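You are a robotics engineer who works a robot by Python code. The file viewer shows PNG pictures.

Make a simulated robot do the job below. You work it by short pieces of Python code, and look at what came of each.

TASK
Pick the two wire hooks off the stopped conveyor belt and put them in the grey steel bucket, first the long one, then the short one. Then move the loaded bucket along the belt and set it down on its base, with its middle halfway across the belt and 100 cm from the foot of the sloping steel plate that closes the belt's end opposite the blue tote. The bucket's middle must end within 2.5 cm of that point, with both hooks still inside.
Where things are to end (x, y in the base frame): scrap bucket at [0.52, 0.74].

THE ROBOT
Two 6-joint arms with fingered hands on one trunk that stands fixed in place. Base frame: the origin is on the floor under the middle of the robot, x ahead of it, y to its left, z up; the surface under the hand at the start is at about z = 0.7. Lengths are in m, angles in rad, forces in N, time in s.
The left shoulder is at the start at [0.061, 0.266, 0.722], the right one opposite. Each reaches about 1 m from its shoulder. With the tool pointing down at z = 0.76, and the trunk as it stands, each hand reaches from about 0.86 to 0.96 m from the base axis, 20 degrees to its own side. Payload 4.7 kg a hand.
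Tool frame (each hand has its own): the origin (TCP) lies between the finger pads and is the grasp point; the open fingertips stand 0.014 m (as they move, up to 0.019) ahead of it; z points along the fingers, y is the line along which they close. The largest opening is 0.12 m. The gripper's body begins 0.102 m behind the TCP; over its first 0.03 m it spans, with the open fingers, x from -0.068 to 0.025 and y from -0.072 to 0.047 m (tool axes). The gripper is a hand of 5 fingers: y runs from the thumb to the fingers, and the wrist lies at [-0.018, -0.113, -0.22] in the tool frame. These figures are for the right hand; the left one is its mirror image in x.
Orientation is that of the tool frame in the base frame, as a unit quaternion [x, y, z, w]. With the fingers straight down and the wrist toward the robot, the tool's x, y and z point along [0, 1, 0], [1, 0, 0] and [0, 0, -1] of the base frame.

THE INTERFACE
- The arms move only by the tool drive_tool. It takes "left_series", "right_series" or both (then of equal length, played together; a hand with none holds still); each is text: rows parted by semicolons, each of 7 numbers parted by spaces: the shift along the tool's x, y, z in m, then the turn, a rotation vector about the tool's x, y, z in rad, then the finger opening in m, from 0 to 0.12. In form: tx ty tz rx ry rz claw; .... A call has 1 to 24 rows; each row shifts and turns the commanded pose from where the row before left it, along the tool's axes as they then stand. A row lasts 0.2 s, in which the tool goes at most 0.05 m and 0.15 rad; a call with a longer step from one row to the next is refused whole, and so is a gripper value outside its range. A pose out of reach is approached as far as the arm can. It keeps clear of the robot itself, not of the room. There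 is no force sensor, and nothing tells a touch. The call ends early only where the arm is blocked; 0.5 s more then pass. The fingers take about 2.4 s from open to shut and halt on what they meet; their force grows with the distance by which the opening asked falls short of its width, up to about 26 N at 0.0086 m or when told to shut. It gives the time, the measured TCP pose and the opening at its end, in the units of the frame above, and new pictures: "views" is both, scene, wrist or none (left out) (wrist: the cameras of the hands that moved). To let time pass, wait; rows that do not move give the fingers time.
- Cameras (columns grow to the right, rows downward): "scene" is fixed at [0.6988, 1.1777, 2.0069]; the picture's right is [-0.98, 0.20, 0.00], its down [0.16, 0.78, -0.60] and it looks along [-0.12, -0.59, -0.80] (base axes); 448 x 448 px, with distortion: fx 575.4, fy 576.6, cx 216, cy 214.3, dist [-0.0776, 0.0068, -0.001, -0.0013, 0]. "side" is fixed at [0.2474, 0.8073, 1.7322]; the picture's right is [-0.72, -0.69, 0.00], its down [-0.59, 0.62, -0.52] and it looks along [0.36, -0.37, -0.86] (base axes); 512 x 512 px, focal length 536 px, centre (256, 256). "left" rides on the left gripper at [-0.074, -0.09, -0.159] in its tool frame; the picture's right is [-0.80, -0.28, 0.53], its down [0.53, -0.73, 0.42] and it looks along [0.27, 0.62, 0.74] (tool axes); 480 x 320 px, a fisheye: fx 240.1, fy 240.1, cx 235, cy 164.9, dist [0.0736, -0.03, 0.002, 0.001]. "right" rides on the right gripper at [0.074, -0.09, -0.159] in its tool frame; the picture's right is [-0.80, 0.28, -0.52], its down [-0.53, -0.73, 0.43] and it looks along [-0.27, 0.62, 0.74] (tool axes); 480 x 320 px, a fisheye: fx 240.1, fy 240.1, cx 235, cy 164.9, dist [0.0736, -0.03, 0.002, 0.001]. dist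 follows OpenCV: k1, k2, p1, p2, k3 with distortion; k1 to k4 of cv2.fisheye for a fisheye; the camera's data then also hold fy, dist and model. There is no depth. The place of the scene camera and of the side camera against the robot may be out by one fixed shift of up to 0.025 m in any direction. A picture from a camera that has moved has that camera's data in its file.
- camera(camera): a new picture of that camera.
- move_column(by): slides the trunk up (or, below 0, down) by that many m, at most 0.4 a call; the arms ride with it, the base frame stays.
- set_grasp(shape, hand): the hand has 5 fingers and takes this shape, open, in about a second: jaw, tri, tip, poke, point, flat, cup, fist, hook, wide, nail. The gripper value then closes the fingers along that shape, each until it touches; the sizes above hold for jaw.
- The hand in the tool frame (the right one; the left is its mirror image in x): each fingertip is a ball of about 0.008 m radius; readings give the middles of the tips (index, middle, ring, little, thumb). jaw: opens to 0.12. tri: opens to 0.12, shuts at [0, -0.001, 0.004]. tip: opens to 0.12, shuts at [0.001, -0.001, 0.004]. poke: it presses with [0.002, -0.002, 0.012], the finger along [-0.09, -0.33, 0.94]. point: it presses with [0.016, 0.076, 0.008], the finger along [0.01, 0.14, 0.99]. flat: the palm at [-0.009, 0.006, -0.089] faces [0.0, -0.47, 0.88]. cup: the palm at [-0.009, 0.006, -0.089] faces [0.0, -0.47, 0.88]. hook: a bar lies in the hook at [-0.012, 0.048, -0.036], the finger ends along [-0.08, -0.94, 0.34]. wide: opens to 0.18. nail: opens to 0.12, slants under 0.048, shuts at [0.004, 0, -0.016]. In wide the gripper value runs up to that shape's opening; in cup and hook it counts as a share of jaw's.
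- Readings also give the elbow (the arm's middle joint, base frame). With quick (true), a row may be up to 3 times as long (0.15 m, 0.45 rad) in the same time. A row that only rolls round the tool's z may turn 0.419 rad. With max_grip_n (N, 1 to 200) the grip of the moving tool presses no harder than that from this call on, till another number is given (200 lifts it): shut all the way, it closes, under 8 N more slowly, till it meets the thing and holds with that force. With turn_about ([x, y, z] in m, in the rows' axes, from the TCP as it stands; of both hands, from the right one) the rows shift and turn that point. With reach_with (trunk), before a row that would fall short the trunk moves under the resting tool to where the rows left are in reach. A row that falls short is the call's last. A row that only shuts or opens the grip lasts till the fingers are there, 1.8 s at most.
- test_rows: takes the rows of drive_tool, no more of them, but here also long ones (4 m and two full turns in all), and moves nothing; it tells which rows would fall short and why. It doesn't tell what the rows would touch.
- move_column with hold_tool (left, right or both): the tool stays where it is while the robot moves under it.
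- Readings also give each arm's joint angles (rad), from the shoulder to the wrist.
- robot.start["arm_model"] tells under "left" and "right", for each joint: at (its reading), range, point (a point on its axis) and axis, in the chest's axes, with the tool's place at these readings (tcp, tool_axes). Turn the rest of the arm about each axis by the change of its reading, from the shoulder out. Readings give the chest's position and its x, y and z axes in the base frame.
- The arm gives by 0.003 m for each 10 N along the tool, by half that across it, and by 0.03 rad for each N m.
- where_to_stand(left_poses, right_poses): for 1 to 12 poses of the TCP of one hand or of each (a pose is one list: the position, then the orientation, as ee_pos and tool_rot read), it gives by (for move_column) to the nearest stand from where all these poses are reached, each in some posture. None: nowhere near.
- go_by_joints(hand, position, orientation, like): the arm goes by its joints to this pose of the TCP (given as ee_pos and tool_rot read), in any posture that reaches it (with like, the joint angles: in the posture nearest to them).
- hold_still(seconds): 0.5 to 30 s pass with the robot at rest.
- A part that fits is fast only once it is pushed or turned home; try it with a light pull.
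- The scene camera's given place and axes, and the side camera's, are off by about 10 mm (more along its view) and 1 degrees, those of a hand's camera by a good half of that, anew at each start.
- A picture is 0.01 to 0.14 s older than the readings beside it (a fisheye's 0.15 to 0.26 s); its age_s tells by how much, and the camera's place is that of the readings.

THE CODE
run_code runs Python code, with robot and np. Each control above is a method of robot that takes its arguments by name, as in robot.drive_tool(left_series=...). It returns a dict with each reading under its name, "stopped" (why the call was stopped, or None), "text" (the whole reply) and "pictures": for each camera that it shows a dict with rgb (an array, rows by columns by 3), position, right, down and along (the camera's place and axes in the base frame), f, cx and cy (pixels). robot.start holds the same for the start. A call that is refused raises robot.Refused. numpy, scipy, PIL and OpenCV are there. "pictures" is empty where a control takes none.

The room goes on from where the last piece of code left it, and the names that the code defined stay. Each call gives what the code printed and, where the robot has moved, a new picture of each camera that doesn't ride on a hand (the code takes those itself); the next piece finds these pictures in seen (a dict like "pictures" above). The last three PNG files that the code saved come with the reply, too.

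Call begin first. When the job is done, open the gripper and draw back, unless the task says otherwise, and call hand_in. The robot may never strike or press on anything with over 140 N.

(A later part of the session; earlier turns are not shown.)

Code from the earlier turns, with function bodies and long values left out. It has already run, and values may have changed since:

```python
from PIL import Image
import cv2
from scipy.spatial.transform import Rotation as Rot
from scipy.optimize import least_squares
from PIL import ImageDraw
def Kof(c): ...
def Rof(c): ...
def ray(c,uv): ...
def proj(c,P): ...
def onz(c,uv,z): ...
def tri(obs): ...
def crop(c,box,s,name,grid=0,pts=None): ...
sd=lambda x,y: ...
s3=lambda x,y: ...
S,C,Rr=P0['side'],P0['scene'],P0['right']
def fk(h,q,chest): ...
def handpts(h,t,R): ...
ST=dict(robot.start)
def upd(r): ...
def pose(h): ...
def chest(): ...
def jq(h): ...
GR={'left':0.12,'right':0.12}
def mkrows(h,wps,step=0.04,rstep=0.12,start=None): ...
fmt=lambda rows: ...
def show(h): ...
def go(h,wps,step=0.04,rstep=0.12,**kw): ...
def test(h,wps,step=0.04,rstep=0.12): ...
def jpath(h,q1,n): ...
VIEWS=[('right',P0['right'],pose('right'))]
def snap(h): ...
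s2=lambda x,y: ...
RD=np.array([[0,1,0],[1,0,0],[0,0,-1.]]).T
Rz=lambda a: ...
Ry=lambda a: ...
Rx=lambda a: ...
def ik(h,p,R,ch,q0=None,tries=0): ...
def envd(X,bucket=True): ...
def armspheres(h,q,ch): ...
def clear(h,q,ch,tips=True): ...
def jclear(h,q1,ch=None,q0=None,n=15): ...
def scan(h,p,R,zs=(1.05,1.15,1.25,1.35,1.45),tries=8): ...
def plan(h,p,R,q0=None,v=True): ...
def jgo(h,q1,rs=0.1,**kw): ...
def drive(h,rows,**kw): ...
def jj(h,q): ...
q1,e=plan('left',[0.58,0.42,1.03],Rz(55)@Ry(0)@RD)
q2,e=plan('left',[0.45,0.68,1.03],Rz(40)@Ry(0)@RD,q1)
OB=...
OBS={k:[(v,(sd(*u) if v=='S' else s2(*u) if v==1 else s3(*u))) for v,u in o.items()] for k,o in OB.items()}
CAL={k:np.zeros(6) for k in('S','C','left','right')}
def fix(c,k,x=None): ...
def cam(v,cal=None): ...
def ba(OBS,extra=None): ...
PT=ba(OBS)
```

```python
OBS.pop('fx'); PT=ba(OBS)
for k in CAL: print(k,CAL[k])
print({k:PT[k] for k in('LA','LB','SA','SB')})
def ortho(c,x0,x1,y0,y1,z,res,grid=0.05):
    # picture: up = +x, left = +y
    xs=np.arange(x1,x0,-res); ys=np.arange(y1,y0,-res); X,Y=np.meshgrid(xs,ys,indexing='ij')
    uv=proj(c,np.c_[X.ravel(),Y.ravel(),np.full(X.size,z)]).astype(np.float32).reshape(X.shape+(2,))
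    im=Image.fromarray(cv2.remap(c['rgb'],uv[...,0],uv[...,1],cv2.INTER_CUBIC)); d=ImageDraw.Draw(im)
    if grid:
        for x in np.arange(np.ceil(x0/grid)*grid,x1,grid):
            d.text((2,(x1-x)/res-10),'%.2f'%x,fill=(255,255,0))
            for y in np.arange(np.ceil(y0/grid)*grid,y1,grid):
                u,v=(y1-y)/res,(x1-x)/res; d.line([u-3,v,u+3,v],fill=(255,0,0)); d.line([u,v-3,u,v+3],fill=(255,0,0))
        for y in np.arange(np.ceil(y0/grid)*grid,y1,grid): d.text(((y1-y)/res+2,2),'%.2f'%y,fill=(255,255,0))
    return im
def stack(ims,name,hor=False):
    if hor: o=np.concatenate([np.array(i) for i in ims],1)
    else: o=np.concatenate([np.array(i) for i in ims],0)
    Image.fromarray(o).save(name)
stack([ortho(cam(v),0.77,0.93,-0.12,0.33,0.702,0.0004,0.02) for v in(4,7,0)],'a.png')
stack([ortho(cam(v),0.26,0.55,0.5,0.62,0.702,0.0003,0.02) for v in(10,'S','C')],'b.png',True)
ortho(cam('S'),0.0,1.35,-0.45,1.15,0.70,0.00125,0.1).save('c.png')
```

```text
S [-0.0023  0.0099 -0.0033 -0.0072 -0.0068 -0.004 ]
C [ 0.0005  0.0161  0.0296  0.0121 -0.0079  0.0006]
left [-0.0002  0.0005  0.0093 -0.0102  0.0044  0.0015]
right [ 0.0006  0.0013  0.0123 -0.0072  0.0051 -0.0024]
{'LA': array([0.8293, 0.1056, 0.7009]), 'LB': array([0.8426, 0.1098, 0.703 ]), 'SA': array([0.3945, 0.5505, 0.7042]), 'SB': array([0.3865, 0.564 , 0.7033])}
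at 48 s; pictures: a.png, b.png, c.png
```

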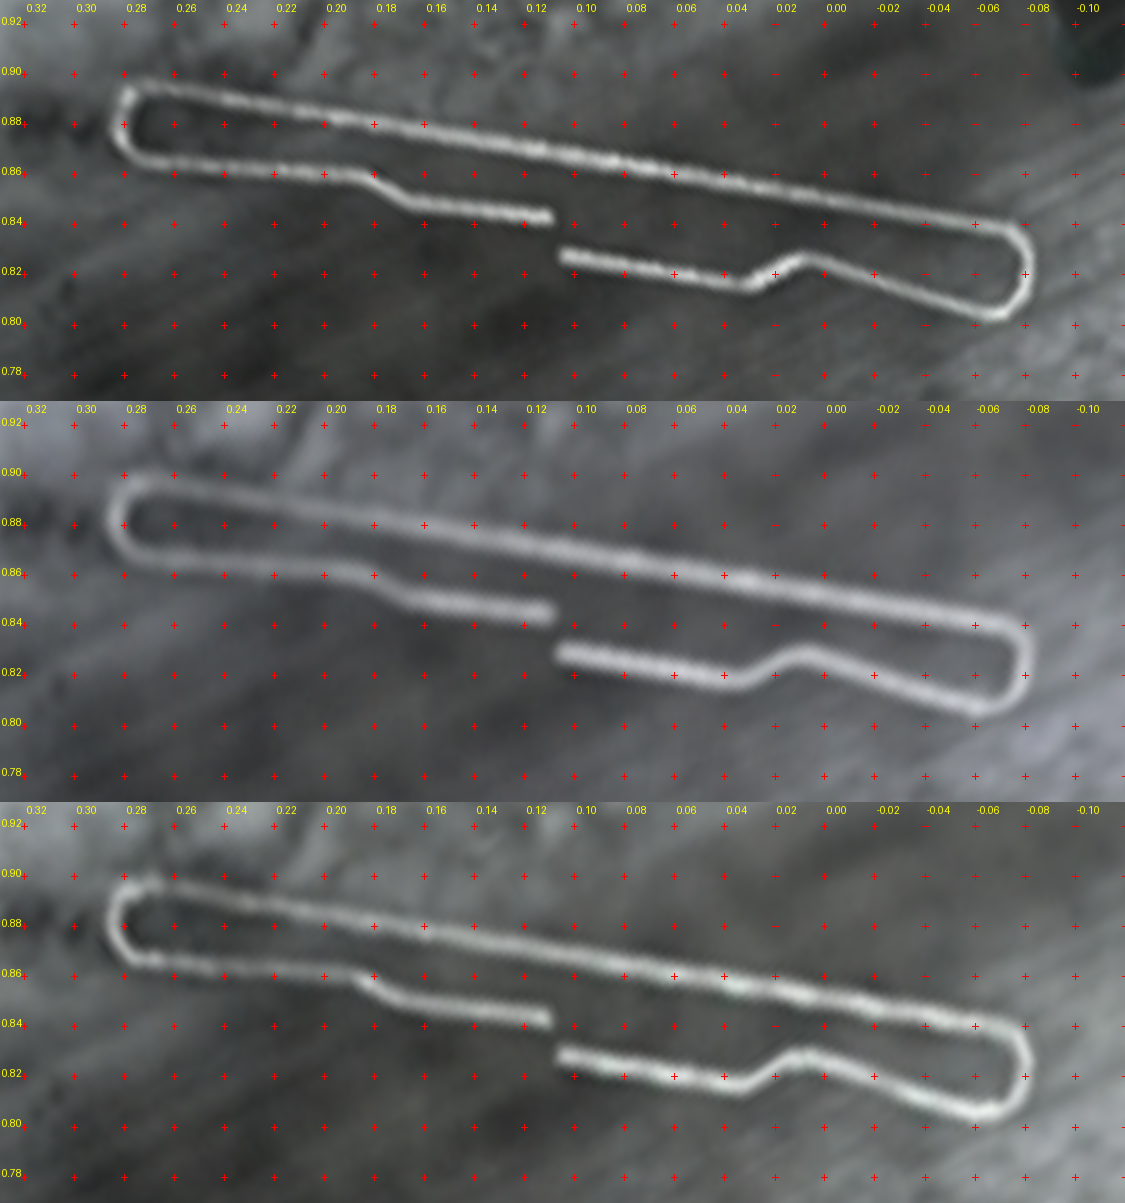

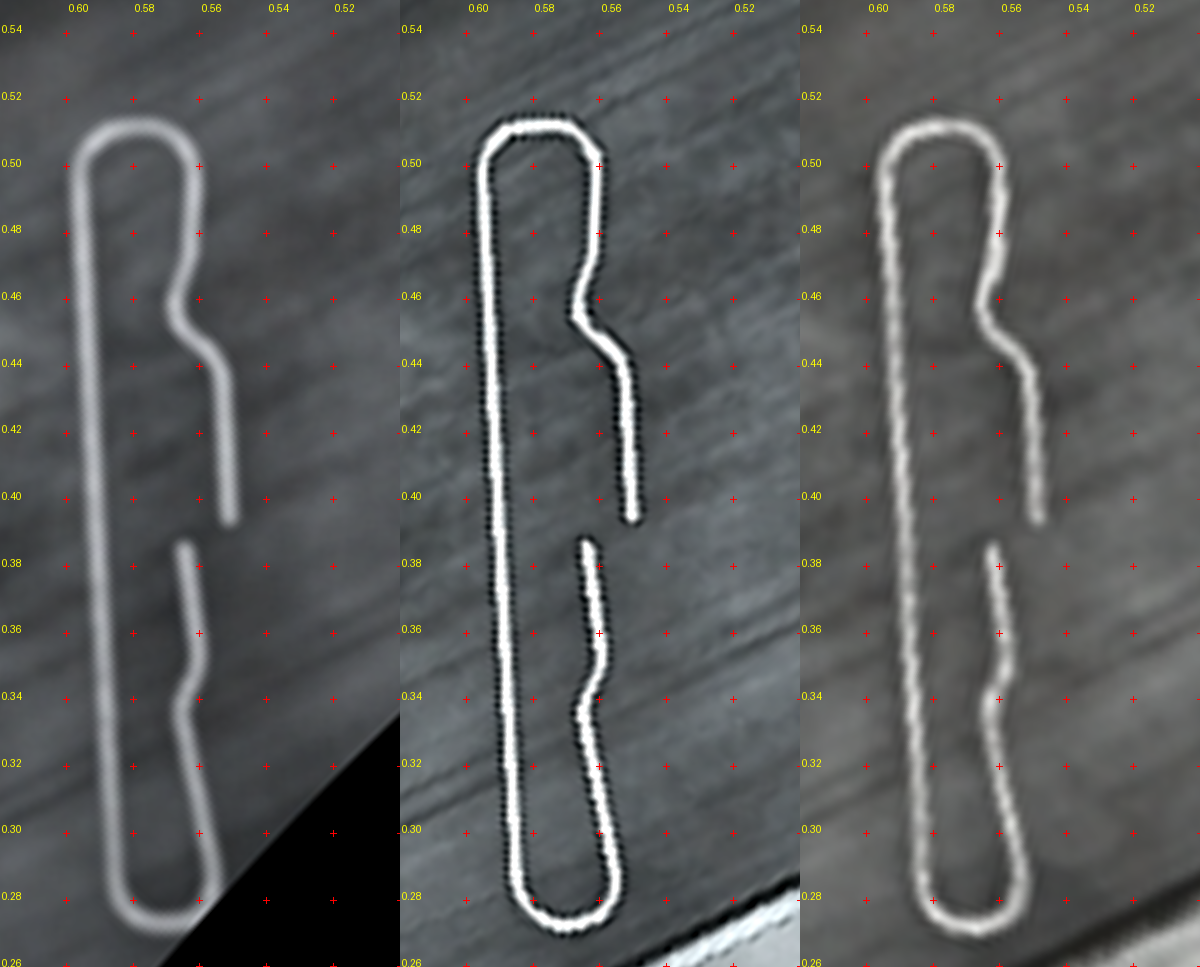

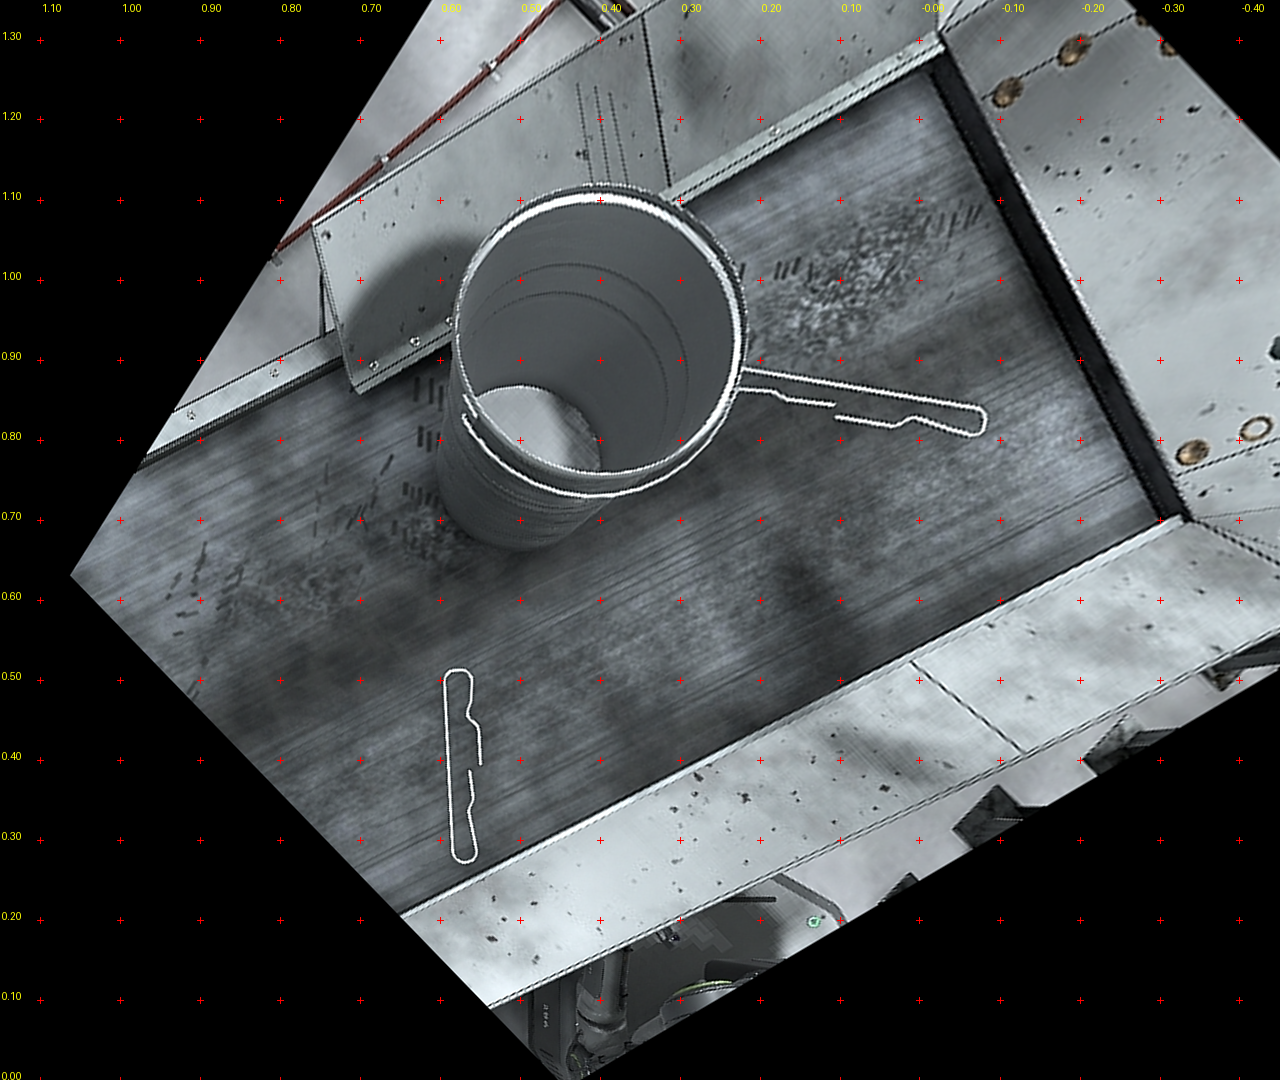

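```python
def circ(cx,cy,z,r,n=720):
    a=np.linspace(0,2*np.pi,n); return np.c_[cx+r*np.cos(a),cy+r*np.sin(a),np.full(n,z)]
def cres(x,obs):
    r=[]
    for v,U in obs:
        c=cam(v) if not isinstance(v,dict) else v
        Pq=onz(c,U,x[2]); dist=np.linalg.norm(Pq-c['position'],axis=1)
        r.append((np.linalg.norm(Pq[:,:2]-x[:2],axis=1)-x[3])/dist*c['f'])
    return np.concatenate(r)
rim=[('S',[sd(*u) for u in[(250,535),(275,450),(350,390),(460,368),(570,388),(635,450),(650,520),(620,600),(540,662),(430,682),(320,655),(268,600)]]),
('C',[s3(*u) for u in[(179,850),(205,750),(290,680),(400,660),(500,690),(558,755),(571,830),(545,910),(450,977),(360,990),(260,968),(200,915)]]),
(8,[s3(*u) for u in[(714,430),(745,320),(830,225),(1020,165),(1130,182),(1200,255),(1195,370),(1100,490),(920,560),(790,545)]]),
(9,[s3(*u) for u in[(1062,220),(1110,110),(1280,52),(1420,85),(1110,345),(1220,420),(1380,452)]])]
o=least_squares(cres,[.76,.49,.95,.13],args=(rim,)); print(o.x,np.round(o.fun,1)); RIM=o.x
base=[('S',[sd(*u) for u in[(400,780),(470,806),(550,790),(600,740)]]),('C',[s3(*u) for u in[(320,1068),(400,1097),(480,1075),(530,1020)]]),
(3,[s3(*u) for u in[(310,460),(385,495),(470,475)]]),(4,[s3(*u) for u in[(60,38),(120,53),(200,38)]]),(9,[s3(*u) for u in[(1200,550),(1280,580),(1350,562)]]),(8,[s3(*u) for u in[(960,660),(1030,684),(1120,645)]])]
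o=least_squares(lambda x:cres([x[0],x[1],0.70,x[2]],base),[.76,.49,.1]); print(o.x,np.round(o.fun,1))
print('lugL',tri([(cam('S'),sd(379,700)),(cam('C'),s3(500,964))]))
crop(cam('S'),(85,130,265,320),7,'a.png',20,proj(cam('S'),circ(*RIM,60)))
crop(cam('C'),(50,205,210,375),8,'b.png',20,proj(cam('C'),circ(*RIM,60)))
crop(cam(3),(70,25,220,175),8,'c.png',20,proj(cam(3),circ(*RIM,60)))
```

```text
[0.765  0.5017 0.9497 0.1367] [ 0.4  3.1  2.7 -0.1  1.8  1.4  0.7  0.6 -0.3 -2.  -0.4 -0.6 -0.5  1.1  1.2  0.1 -0.   0.3  1.2  3.5  1.3 -1.2 -1.  -0.6 -1.6 -0.7  2.5 -1.6  0.8  0.7 -0.7
 -0.9 -1.2 -0.  -0.3  0.1 -3.2 -4.8  1.8  0.4 -1.9]
[0.7635 0.504  0.1013] [ 1.  -0.2  0.  -0.1  1.  -0.6 -1.  -0.6  0.3 -1.3 -1.3 -0.3  0.7  0.6 -0.3 -0.  -0.   0.   1.7 -0.1]
lugL (array([0.695 , 0.6272, 0.9372]), [array([ 0.1, -0.2]), array([0.1, 0.2])])
at 48 s; pictures: a.png, b.png, c.png
```

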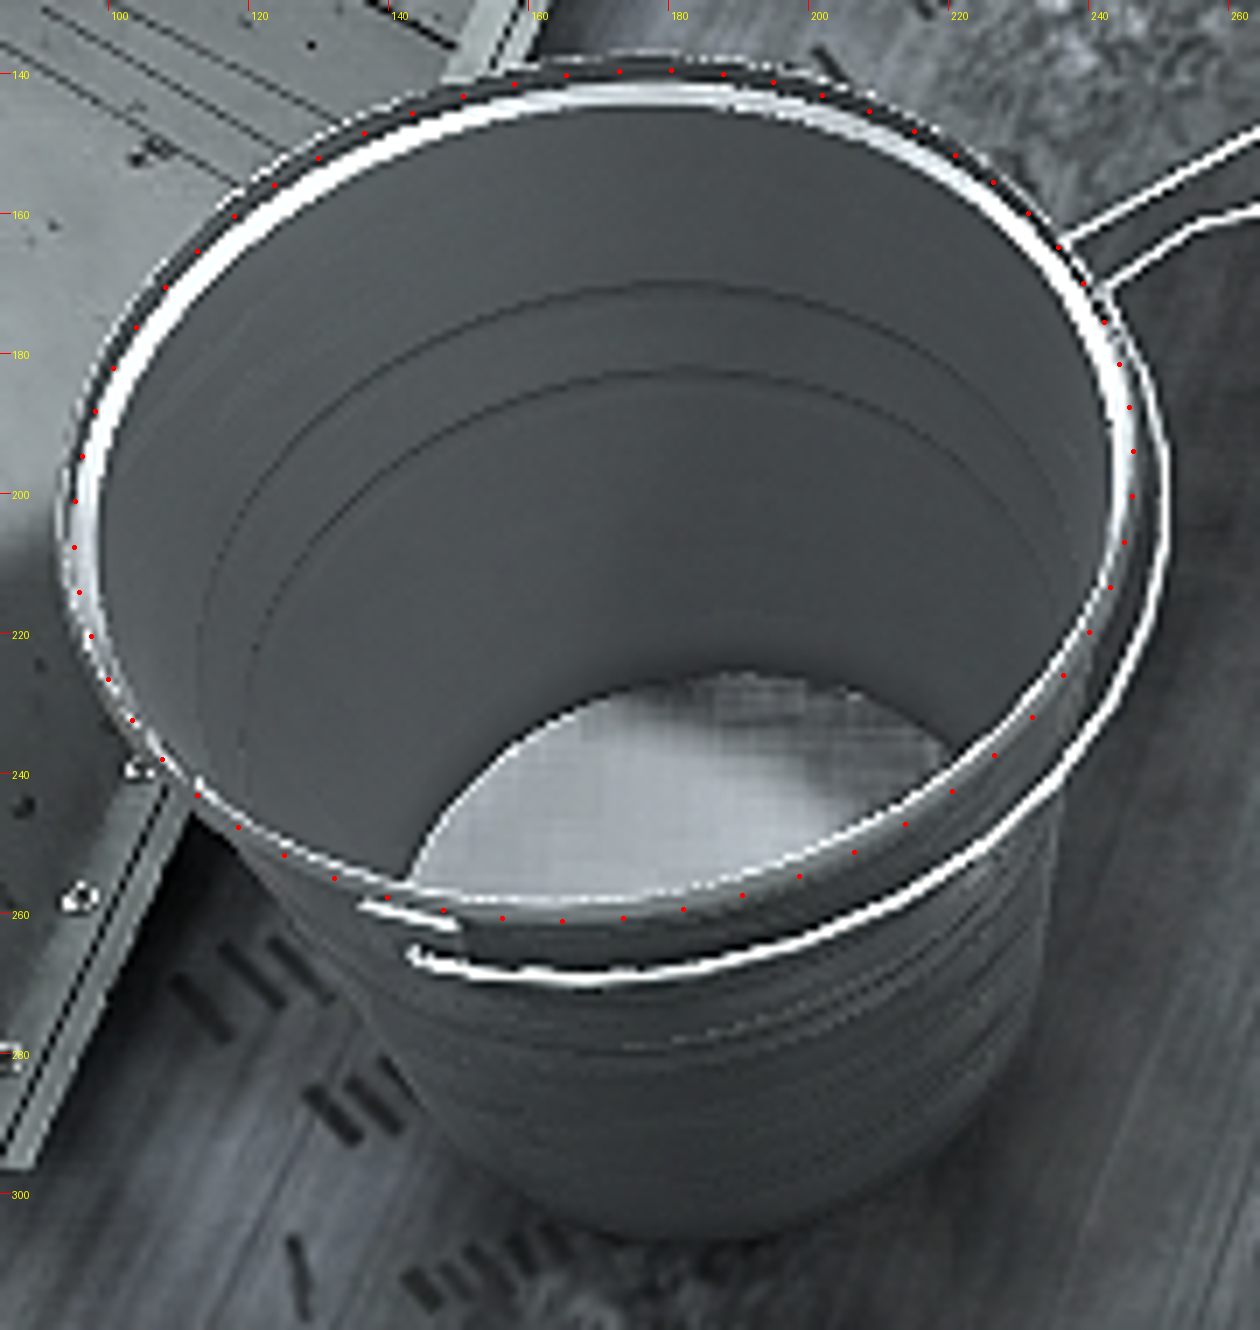

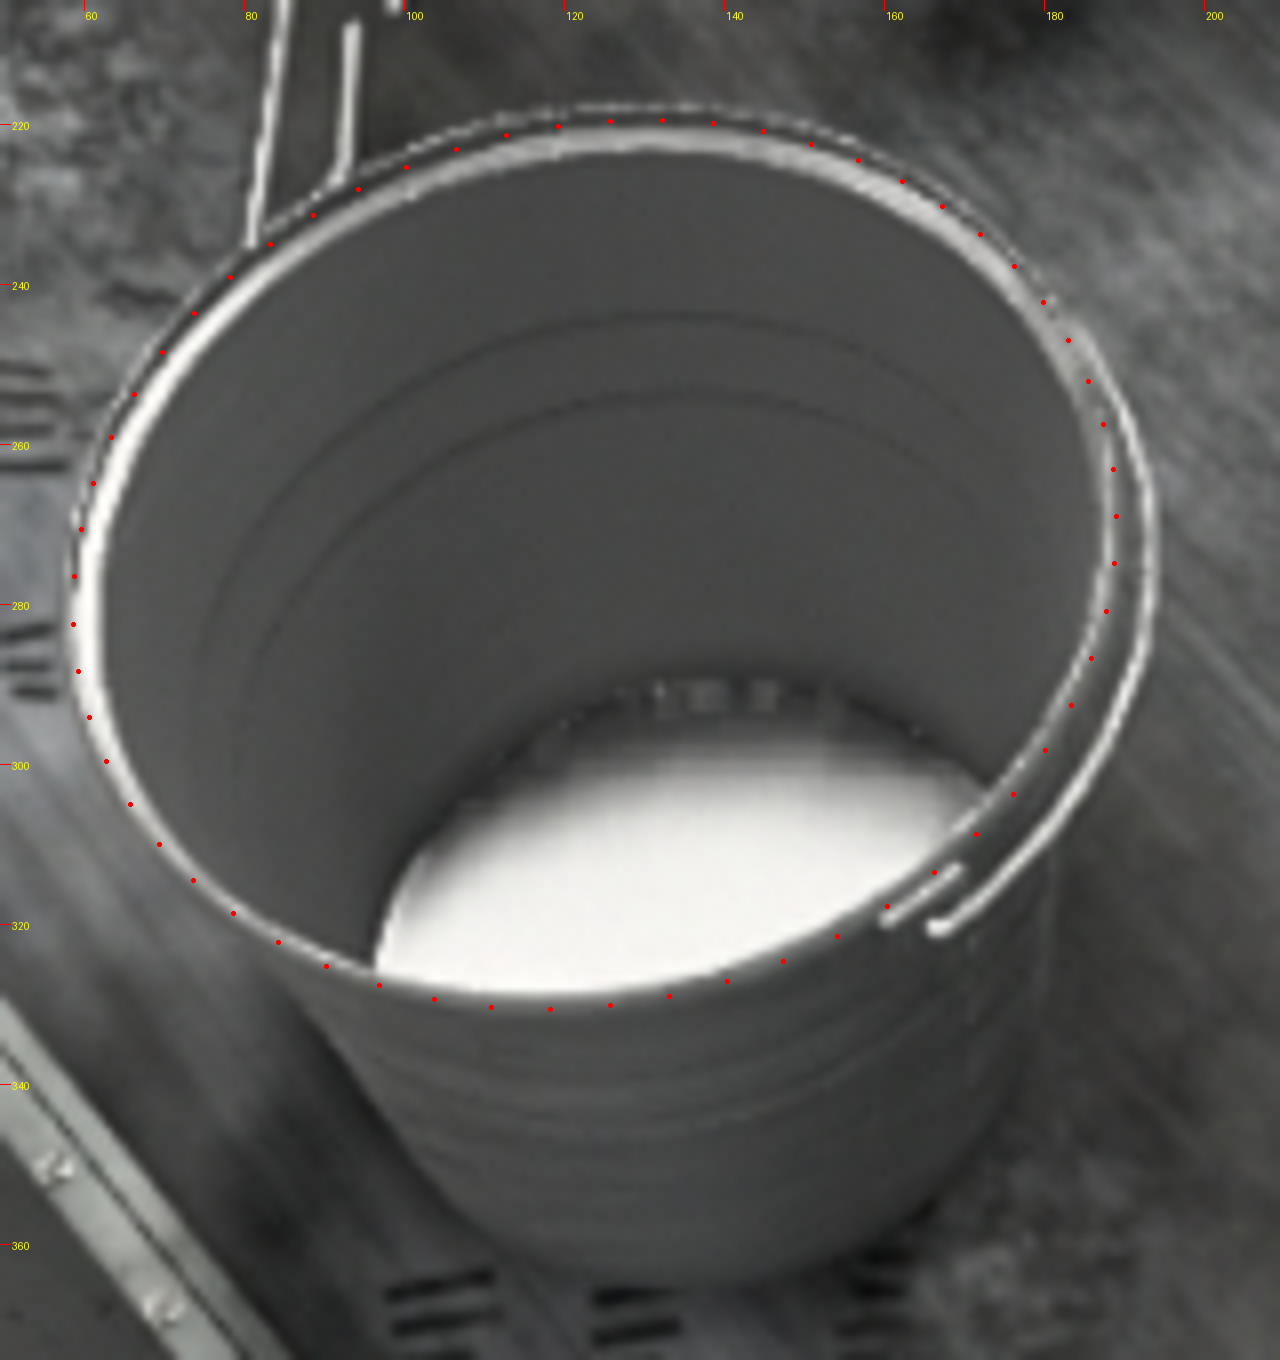

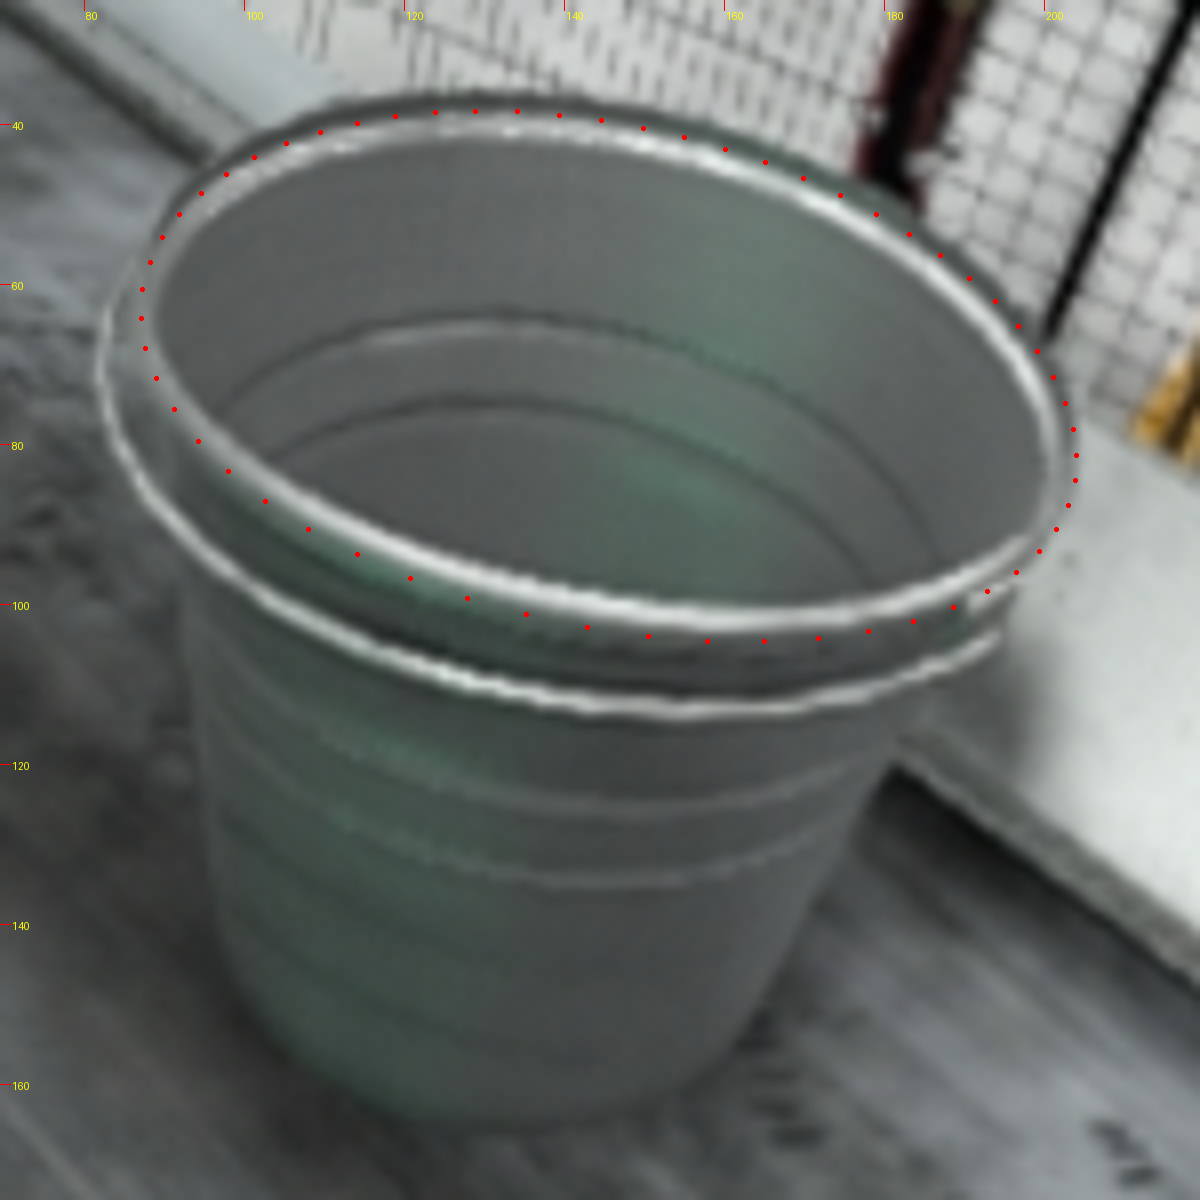

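```python
BK=np.array([0.764,0.503])
def grip(h,w,**kw):
    r=upd(robot.drive_tool(**{h+'_series':'0 0 0 0 0 0 %.4f'%w},**kw)); GR[h]=w
    print('grip',w,'->',ST[h+'_width'],ST[h+'_fingertips'],r['stopped']); return r
r=upd(robot.set_grasp(shape='nail',hand='left')); print(ST['left_fingertips'],ST['left_width'])
ims=[]
for w in(0.06,0.048,0.038,0.026,0.012):
    grip('left',w); upd(robot.hold_still(seconds=0.5)); print('   ',ST['left_width'],ST['left_fingertips'])
    c=robot.camera(camera='left')['pictures']['left']
    c=fix(c,'left'); p,R=pose('left')
    tp=np.array(ST['left_fingertips'])[[0,4]]@R.T+p
    ims.append(crop(c,(150,110,310,290),4,'t.png',20,proj(c,tp)))
stack(ims[1:3],'a.png',True); stack(ims[3:5],'b.png',True)
c=robot.camera(camera='scene')['pictures']['scene']; crop(c,(290,200,420,350),8,'c.png',20,proj(fix(c,'C'),tp))
```

```text
[[-0.0005, 0.0682, 0.0028], [0.0103, -0.0038, -0.0544], [0.0304, -0.009, -0.0585], [0.0435, -0.0105, -0.0682], [-0.0003, -0.0689, 0.0019]] 0.1139
grip 0.06 -> 0.0601 [[-0.0003, 0.0376, -0.0046], [0.0102, -0.0038, -0.0565], [0.0302, -0.0081, -0.0664], [0.0426, -0.0098, -0.0729], [-0.0005, -0.04, -0.0062]] None
    0.0601 [[-0.0003, 0.0376, -0.0046], [0.0102, -0.0038, -0.0565], [0.0302, -0.0081, -0.0664], [0.0426, -0.0098, -0.0729], [-0.0005, -0.04, -0.0062]]
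grip 0.048 -> 0.0485 [[-0.0016, 0.0317, -0.0144], [0.0101, -0.0046, -0.0563], [0.0302, -0.0081, -0.0664], [0.044, -0.0104, -0.0742], [-0.0018, -0.0328, -0.0156]] None
    0.0485 [[-0.0014, 0.0332, -0.0156], [0.0101, -0.0046, -0.0563], [0.0302, -0.0081, -0.0664], [0.044, -0.0104, -0.0742], [-0.0018, -0.0328, -0.0156]]
grip 0.038 -> 0.0381 [[-0.002, 0.0275, -0.015], [0.0102, -0.0051, -0.0561], [0.0305, -0.0087, -0.0648], [0.0435, -0.0096, -0.0739], [-0.0025, -0.0283, -0.0162]] None
    0.0382 [[-0.002, 0.0275, -0.015], [0.0097, -0.0034, -0.0561], [0.0299, -0.008, -0.0658], [0.0431, -0.0099, -0.0738], [-0.0025, -0.0283, -0.0162]]
grip 0.026 -> 0.0255 [[-0.0031, 0.0209, -0.0149], [0.0104, -0.0046, -0.0571], [0.0298, -0.0088, -0.0659], [0.0431, -0.0092, -0.0736], [-0.0031, -0.023, -0.0158]] None
    0.0254 [[-0.0027, 0.0224, -0.0153], [0.0104, -0.0046, -0.0571], [0.0298, -0.0088, -0.0659], [0.0445, -0.0095, -0.072], [-0.0031, -0.023, -0.0158]]
grip 0.012 -> 0.0125 [[-0.0042, 0.0142, -0.0148], [0.0104, -0.0046, -0.0571], [0.0298, -0.0088, -0.0659], [0.0427, -0.0101, -0.0741], [-0.003, -0.0159, -0.0178]] None
    0.0122 [[-0.0042, 0.0142, -0.0148], [0.0106, -0.0049, -0.0559], [0.0309, -0.0092, -0.0654], [0.0431, -0.0105, -0.0738], [-0.003, -0.0159, -0.0178]]
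at 59 s; pictures: scene, side, a.png, b.png, c.png
```

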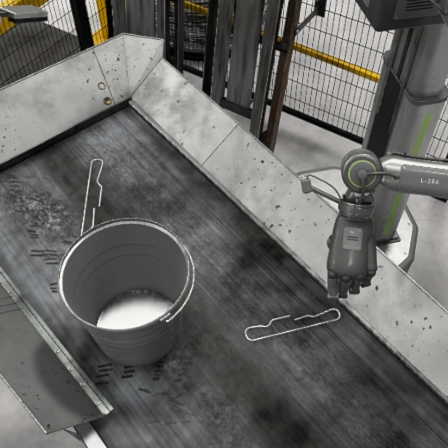

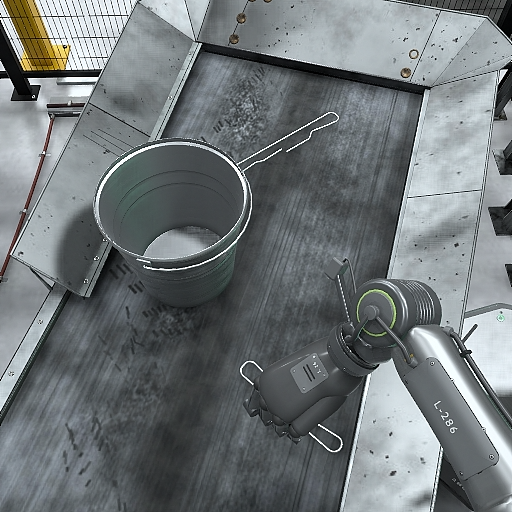

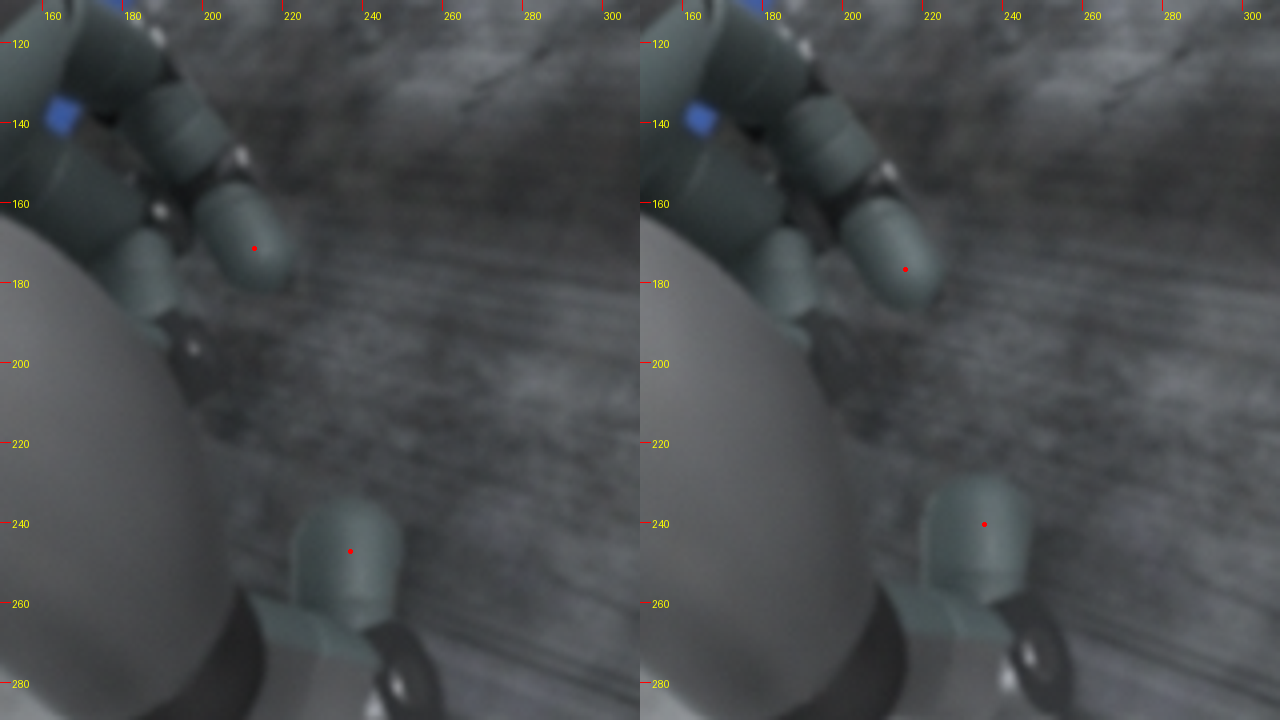

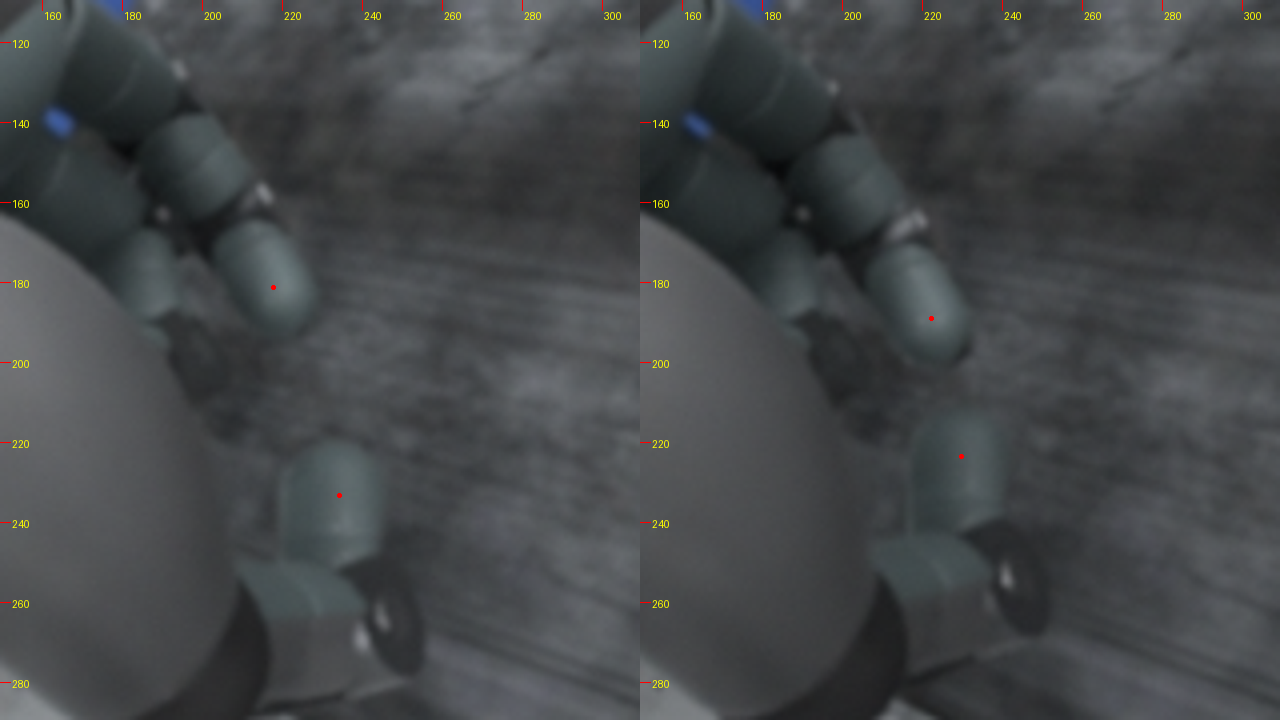

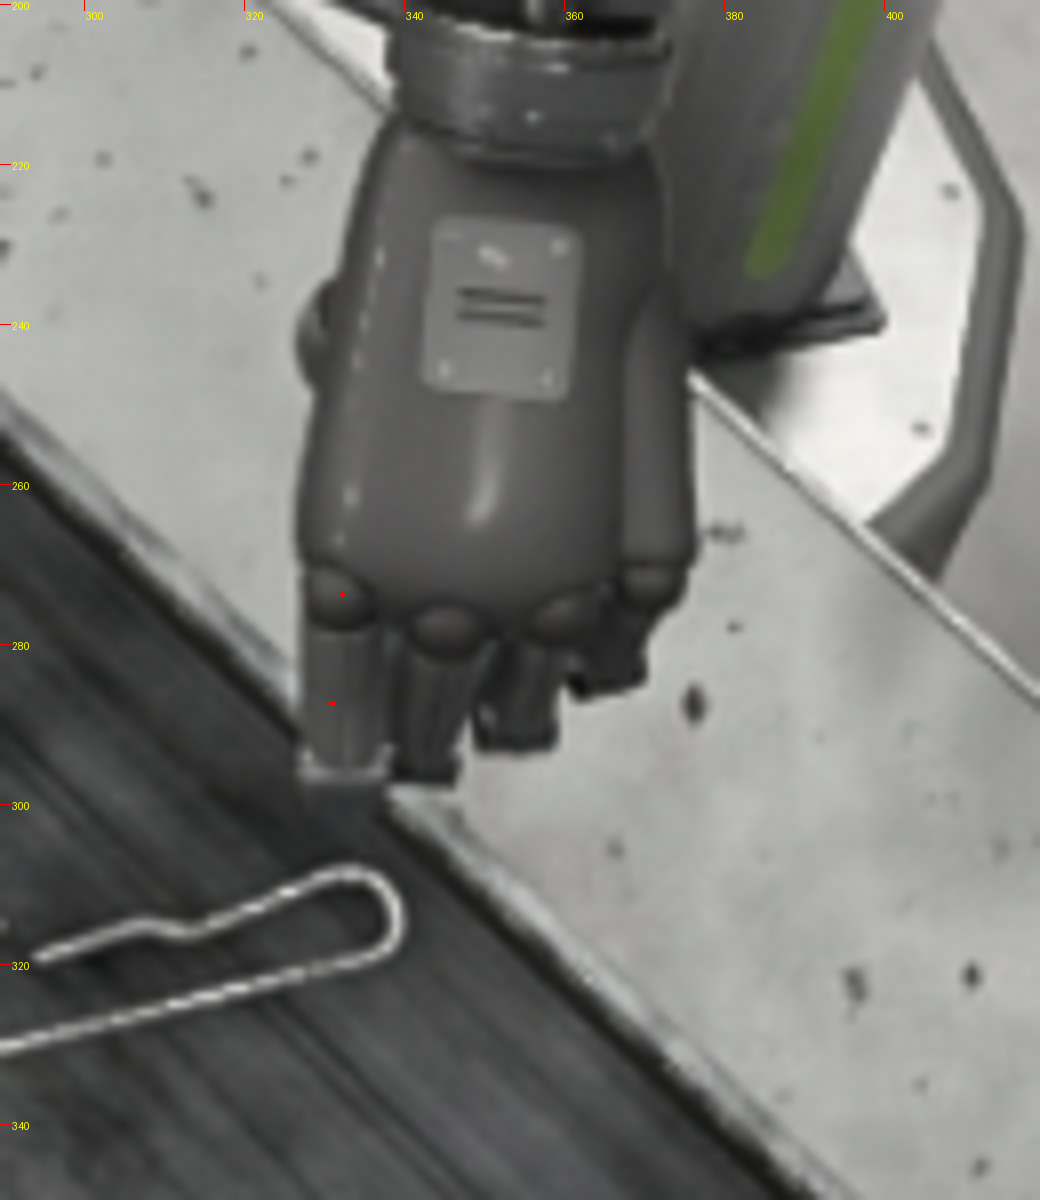

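```python
def RT(yaw,tilt=0,pitch=0):  # tilt: the tool's +x side goes down; pitch: fingers point forward
    return Rz(yaw)@Ry(-pitch)@Rx(-tilt)@RD
def chk(h,wps,z=None,q0=None):
    ch=chest() if z is None else np.array([0.0027,0.0015,z]); q=jq(h) if q0 is None else q0
    for p,R in wps:
        q,e=ik(h,np.array(p,float),R,ch,q); cl=clear(h,q,ch,False)
        print(np.array(p),'e %.3f'%e,q.round(2),{k:v for k,v in cl.items() if v<.1})
    return q
for z in(1.15,1.22):
    print('chest',z)
    chk('left',[([0.75,0.0,0.95],RT(-12)),([0.823,-0.045,0.8],RT(-12)),([0.823,-0.045,0.694],RT(-12)),([0.81,-0.01,0.85],RT(-12,25)),([0.78,0.05,0.97],RT(-12,50)),([0.70,0.15,1.1],RT(0,60)),([0.66,0.25,1.3],RT(0,60)),([0.76,0.42,1.32],RT(0,60)),([0.76,0.48,1.32],RT(0,60)),([0.76,0.45,1.05],RT(0,60)),([0.76,0.36,1.0],RT(0,60))],z,np.array([.6,.1,0,1.5,0,-1.4,0]))
for z in(1.2,):
    print(clear('right',jq('right'),np.array([0,0,z])),fk('right',jq('right'),np.array([0,0,z]))[0])
```

```text
chest 1.15
[0.75 0.   0.95] e 0.000 [ 1.01 -0.16  0.    1.51 -0.07 -1.82  0.15] {'plate': 0.088}
[ 0.823 -0.045  0.8  ] e 0.000 [ 1.01 -0.19  0.    0.99 -0.11 -1.3   0.2 ] {'plate': 0.079}
[ 0.823 -0.045  0.694] e 0.000 [ 0.96 -0.2   0.    0.76 -0.14 -1.03  0.23] {'plate': 0.06, 'belt': 0.029}
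[ 0.81 -0.01  0.85] e 0.000 [ 0.93 -0.01  0.    1.21  0.41 -1.37  0.29] {'plate': 0.085}
[0.78 0.05 0.97] e 0.000 [ 0.89  0.24  0.    1.4   0.96 -1.4   0.54] {}
[0.7  0.15 1.1 ] e 0.000 [ 0.81  0.55  0.    1.86  1.14 -1.39  1.1 ] {}
[0.66 0.25 1.3 ] e 0.000 [ 1.09  0.95  0.    1.73  1.53 -1.45  1.21] {}
[0.76 0.42 1.32] e 0.000 [ 1.3   0.99  0.    0.92  1.58 -1.59  0.58] {}
[0.76 0.48 1.32] e 0.000 [ 1.41  1.03  0.    0.64  1.54 -1.66  0.37] {}
[0.76 0.45 1.05] e 0.000 [ 0.79  0.94  0.    1.09  1.74 -1.31  0.31] {'bucket': 0.098}
[0.76 0.36 1.  ] e 0.000 [ 0.69  0.81  0.    1.33  1.59 -1.2   0.46] {'bucket': 0.058}
chest 1.22
[0.75 0.   0.95] e 0.000 [ 0.9  -0.2   0.    1.49 -0.12 -1.69  0.11] {'plate': 0.098}
[ 0.823 -0.045  0.8  ] e 0.000 [ 0.96 -0.2   0.    0.86 -0.13 -1.13  0.21] {}
[ 0.823 -0.045  0.694] e 0.000 [ 1.02 -0.19  0.    0.42 -0.15 -0.74  0.3 ] {'belt': 0.029}
[ 0.81 -0.01  0.85] e 0.000 [ 0.86 -0.03  0.    1.11  0.4  -1.23  0.22] {}
[0.78 0.05 0.97] e 0.000 [ 0.81  0.2   0.    1.34  0.95 -1.32  0.43] {}
[0.7  0.15 1.1 ] e 0.000 [ 0.68  0.5   0.    1.86  1.1  -1.33  0.99] {}
[0.66 0.25 1.3 ] e 0.000 [ 0.93  0.94  0.    1.82  1.51 -1.36  1.18] {}
[0.76 0.42 1.32] e 0.000 [ 1.13  1.    0.    1.06  1.64 -1.5   0.57] {}
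[0.76 0.48 1.32] e 0.000 [ 1.19  1.04  0.    0.83  1.65 -1.57  0.4 ] {}
[0.76 0.45 1.05] e 0.000 [ 0.71  0.89  0.    1.06  1.74 -1.27  0.2 ] {'bucket': 0.098}
[0.76 0.36 1.  ] e 0.000 [ 0.62  0.75  0.    1.27  1.59 -1.16  0.34] {'bucket': 0.058}
{'plate': 0.107, 'belt': 0.248, 'mach': 0.26, 'bucket': 0.635} [[ 0.0685 -0.1921  1.2004]
 [ 0.0779 -0.2669  1.2024]
 [ 0.1278 -0.3469  1.1157]
 [ 0.2735 -0.5293  0.9263]
 [ 0.3525 -0.4935  0.9928]
 [ 0.4616 -0.3884  1.1547]
 [ 0.4975 -0.3702  1.1172]]
at 59 s; pictures: none, as the robot has not moved
```

```python
grip('left',0.047)
q1,e=plan('left',[0.56,0.34,1.04],RT(0,0,10)); q2,e=plan('left',[0.76,0.05,1.08],RT(-12),q1)
print(clear('left',q2,np.array([0,0,1.2])))
if jgo('left',q1) is not None and jgo('left',q2) is not None:
    upd(robot.move_column(by=-0.22)); show('left'); show('right')
    c=snap('left'); crop(c,(0,0,480,320),3,'a.png',50)
    c=snap('right'); crop(c,(0,0,480,320),3,'b.png',50)
```

```text
grip 0.047 -> 0.0469 [[-0.0019, 0.0323, -0.0146], [0.0106, -0.0049, -0.0559], [0.0309, -0.0092, -0.0654], [0.0431, -0.0105, -0.0738], [-0.0017, -0.0322, -0.0159]] None
err 0.0000 [ 0.1272  0.4285  0.      2.2495  0.2995 -1.5142  0.2932] tcp [0.56 0.34 1.04] z [ 0.1736  0.     -0.9848] y [0.9848 0.     0.1736] {'plate': 0.149, 'belt': 0.244, 'mach': 0.254, 'bucket': 0.066}
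err 0.0000 [ 0.7747 -0.1295  0.      1.4726 -0.0643 -1.5599  0.0601] tcp [0.76 0.05 1.08] z [ 0.  0. -1.] y [ 0.9781 -0.2079  0.    ] {'plate': 0.148, 'belt': 0.276, 'mach': 0.053, 'bucket': 0.086}
{'plate': 0.048, 'belt': 0.133, 'mach': 0.193, 'bucket': 0.245}
MSG ["left joints allow a turn about the tool's z of: [1.92, -1.222]"]
t 63.6 left [0.5597, 0.3392, 1.0404] [0.706, 0.703, 0.062, 0.063] w 0.047 q [0.124, 0.431, 0.0, 2.262, 0.3, -1.515, 0.293] chestz 1.4231 stopped None
MSG ["left joints allow a turn about the tool's z of: [1.745, -0.524]"]
t 67.3 left [0.7617, 0.0514, 1.0817] [0.777, 0.63, 0.001, 0.0] w 0.047 q [0.773, -0.127, 0.0, 1.491, -0.065, -1.573, 0.058] chestz 1.4229 stopped None
t 70.7 left [0.7605, 0.0511, 0.8604] [0.777, 0.63, 0.001, 0.0] w 0.047 q [0.771, -0.127, 0.0, 1.484, -0.065, -1.564, 0.058] chestz 1.2051 stopped None
t 70.7 right [0.5918, -0.3052, 0.9595] [0.522, 0.849, 0.075, 0.044] w 0.1196 q [0.435, 0.705, 0.0, 2.22, 0.895, -1.592, 0.206] chestz 1.2051 stopped None
at 71 s; pictures: scene, side, a.png, b.png
```

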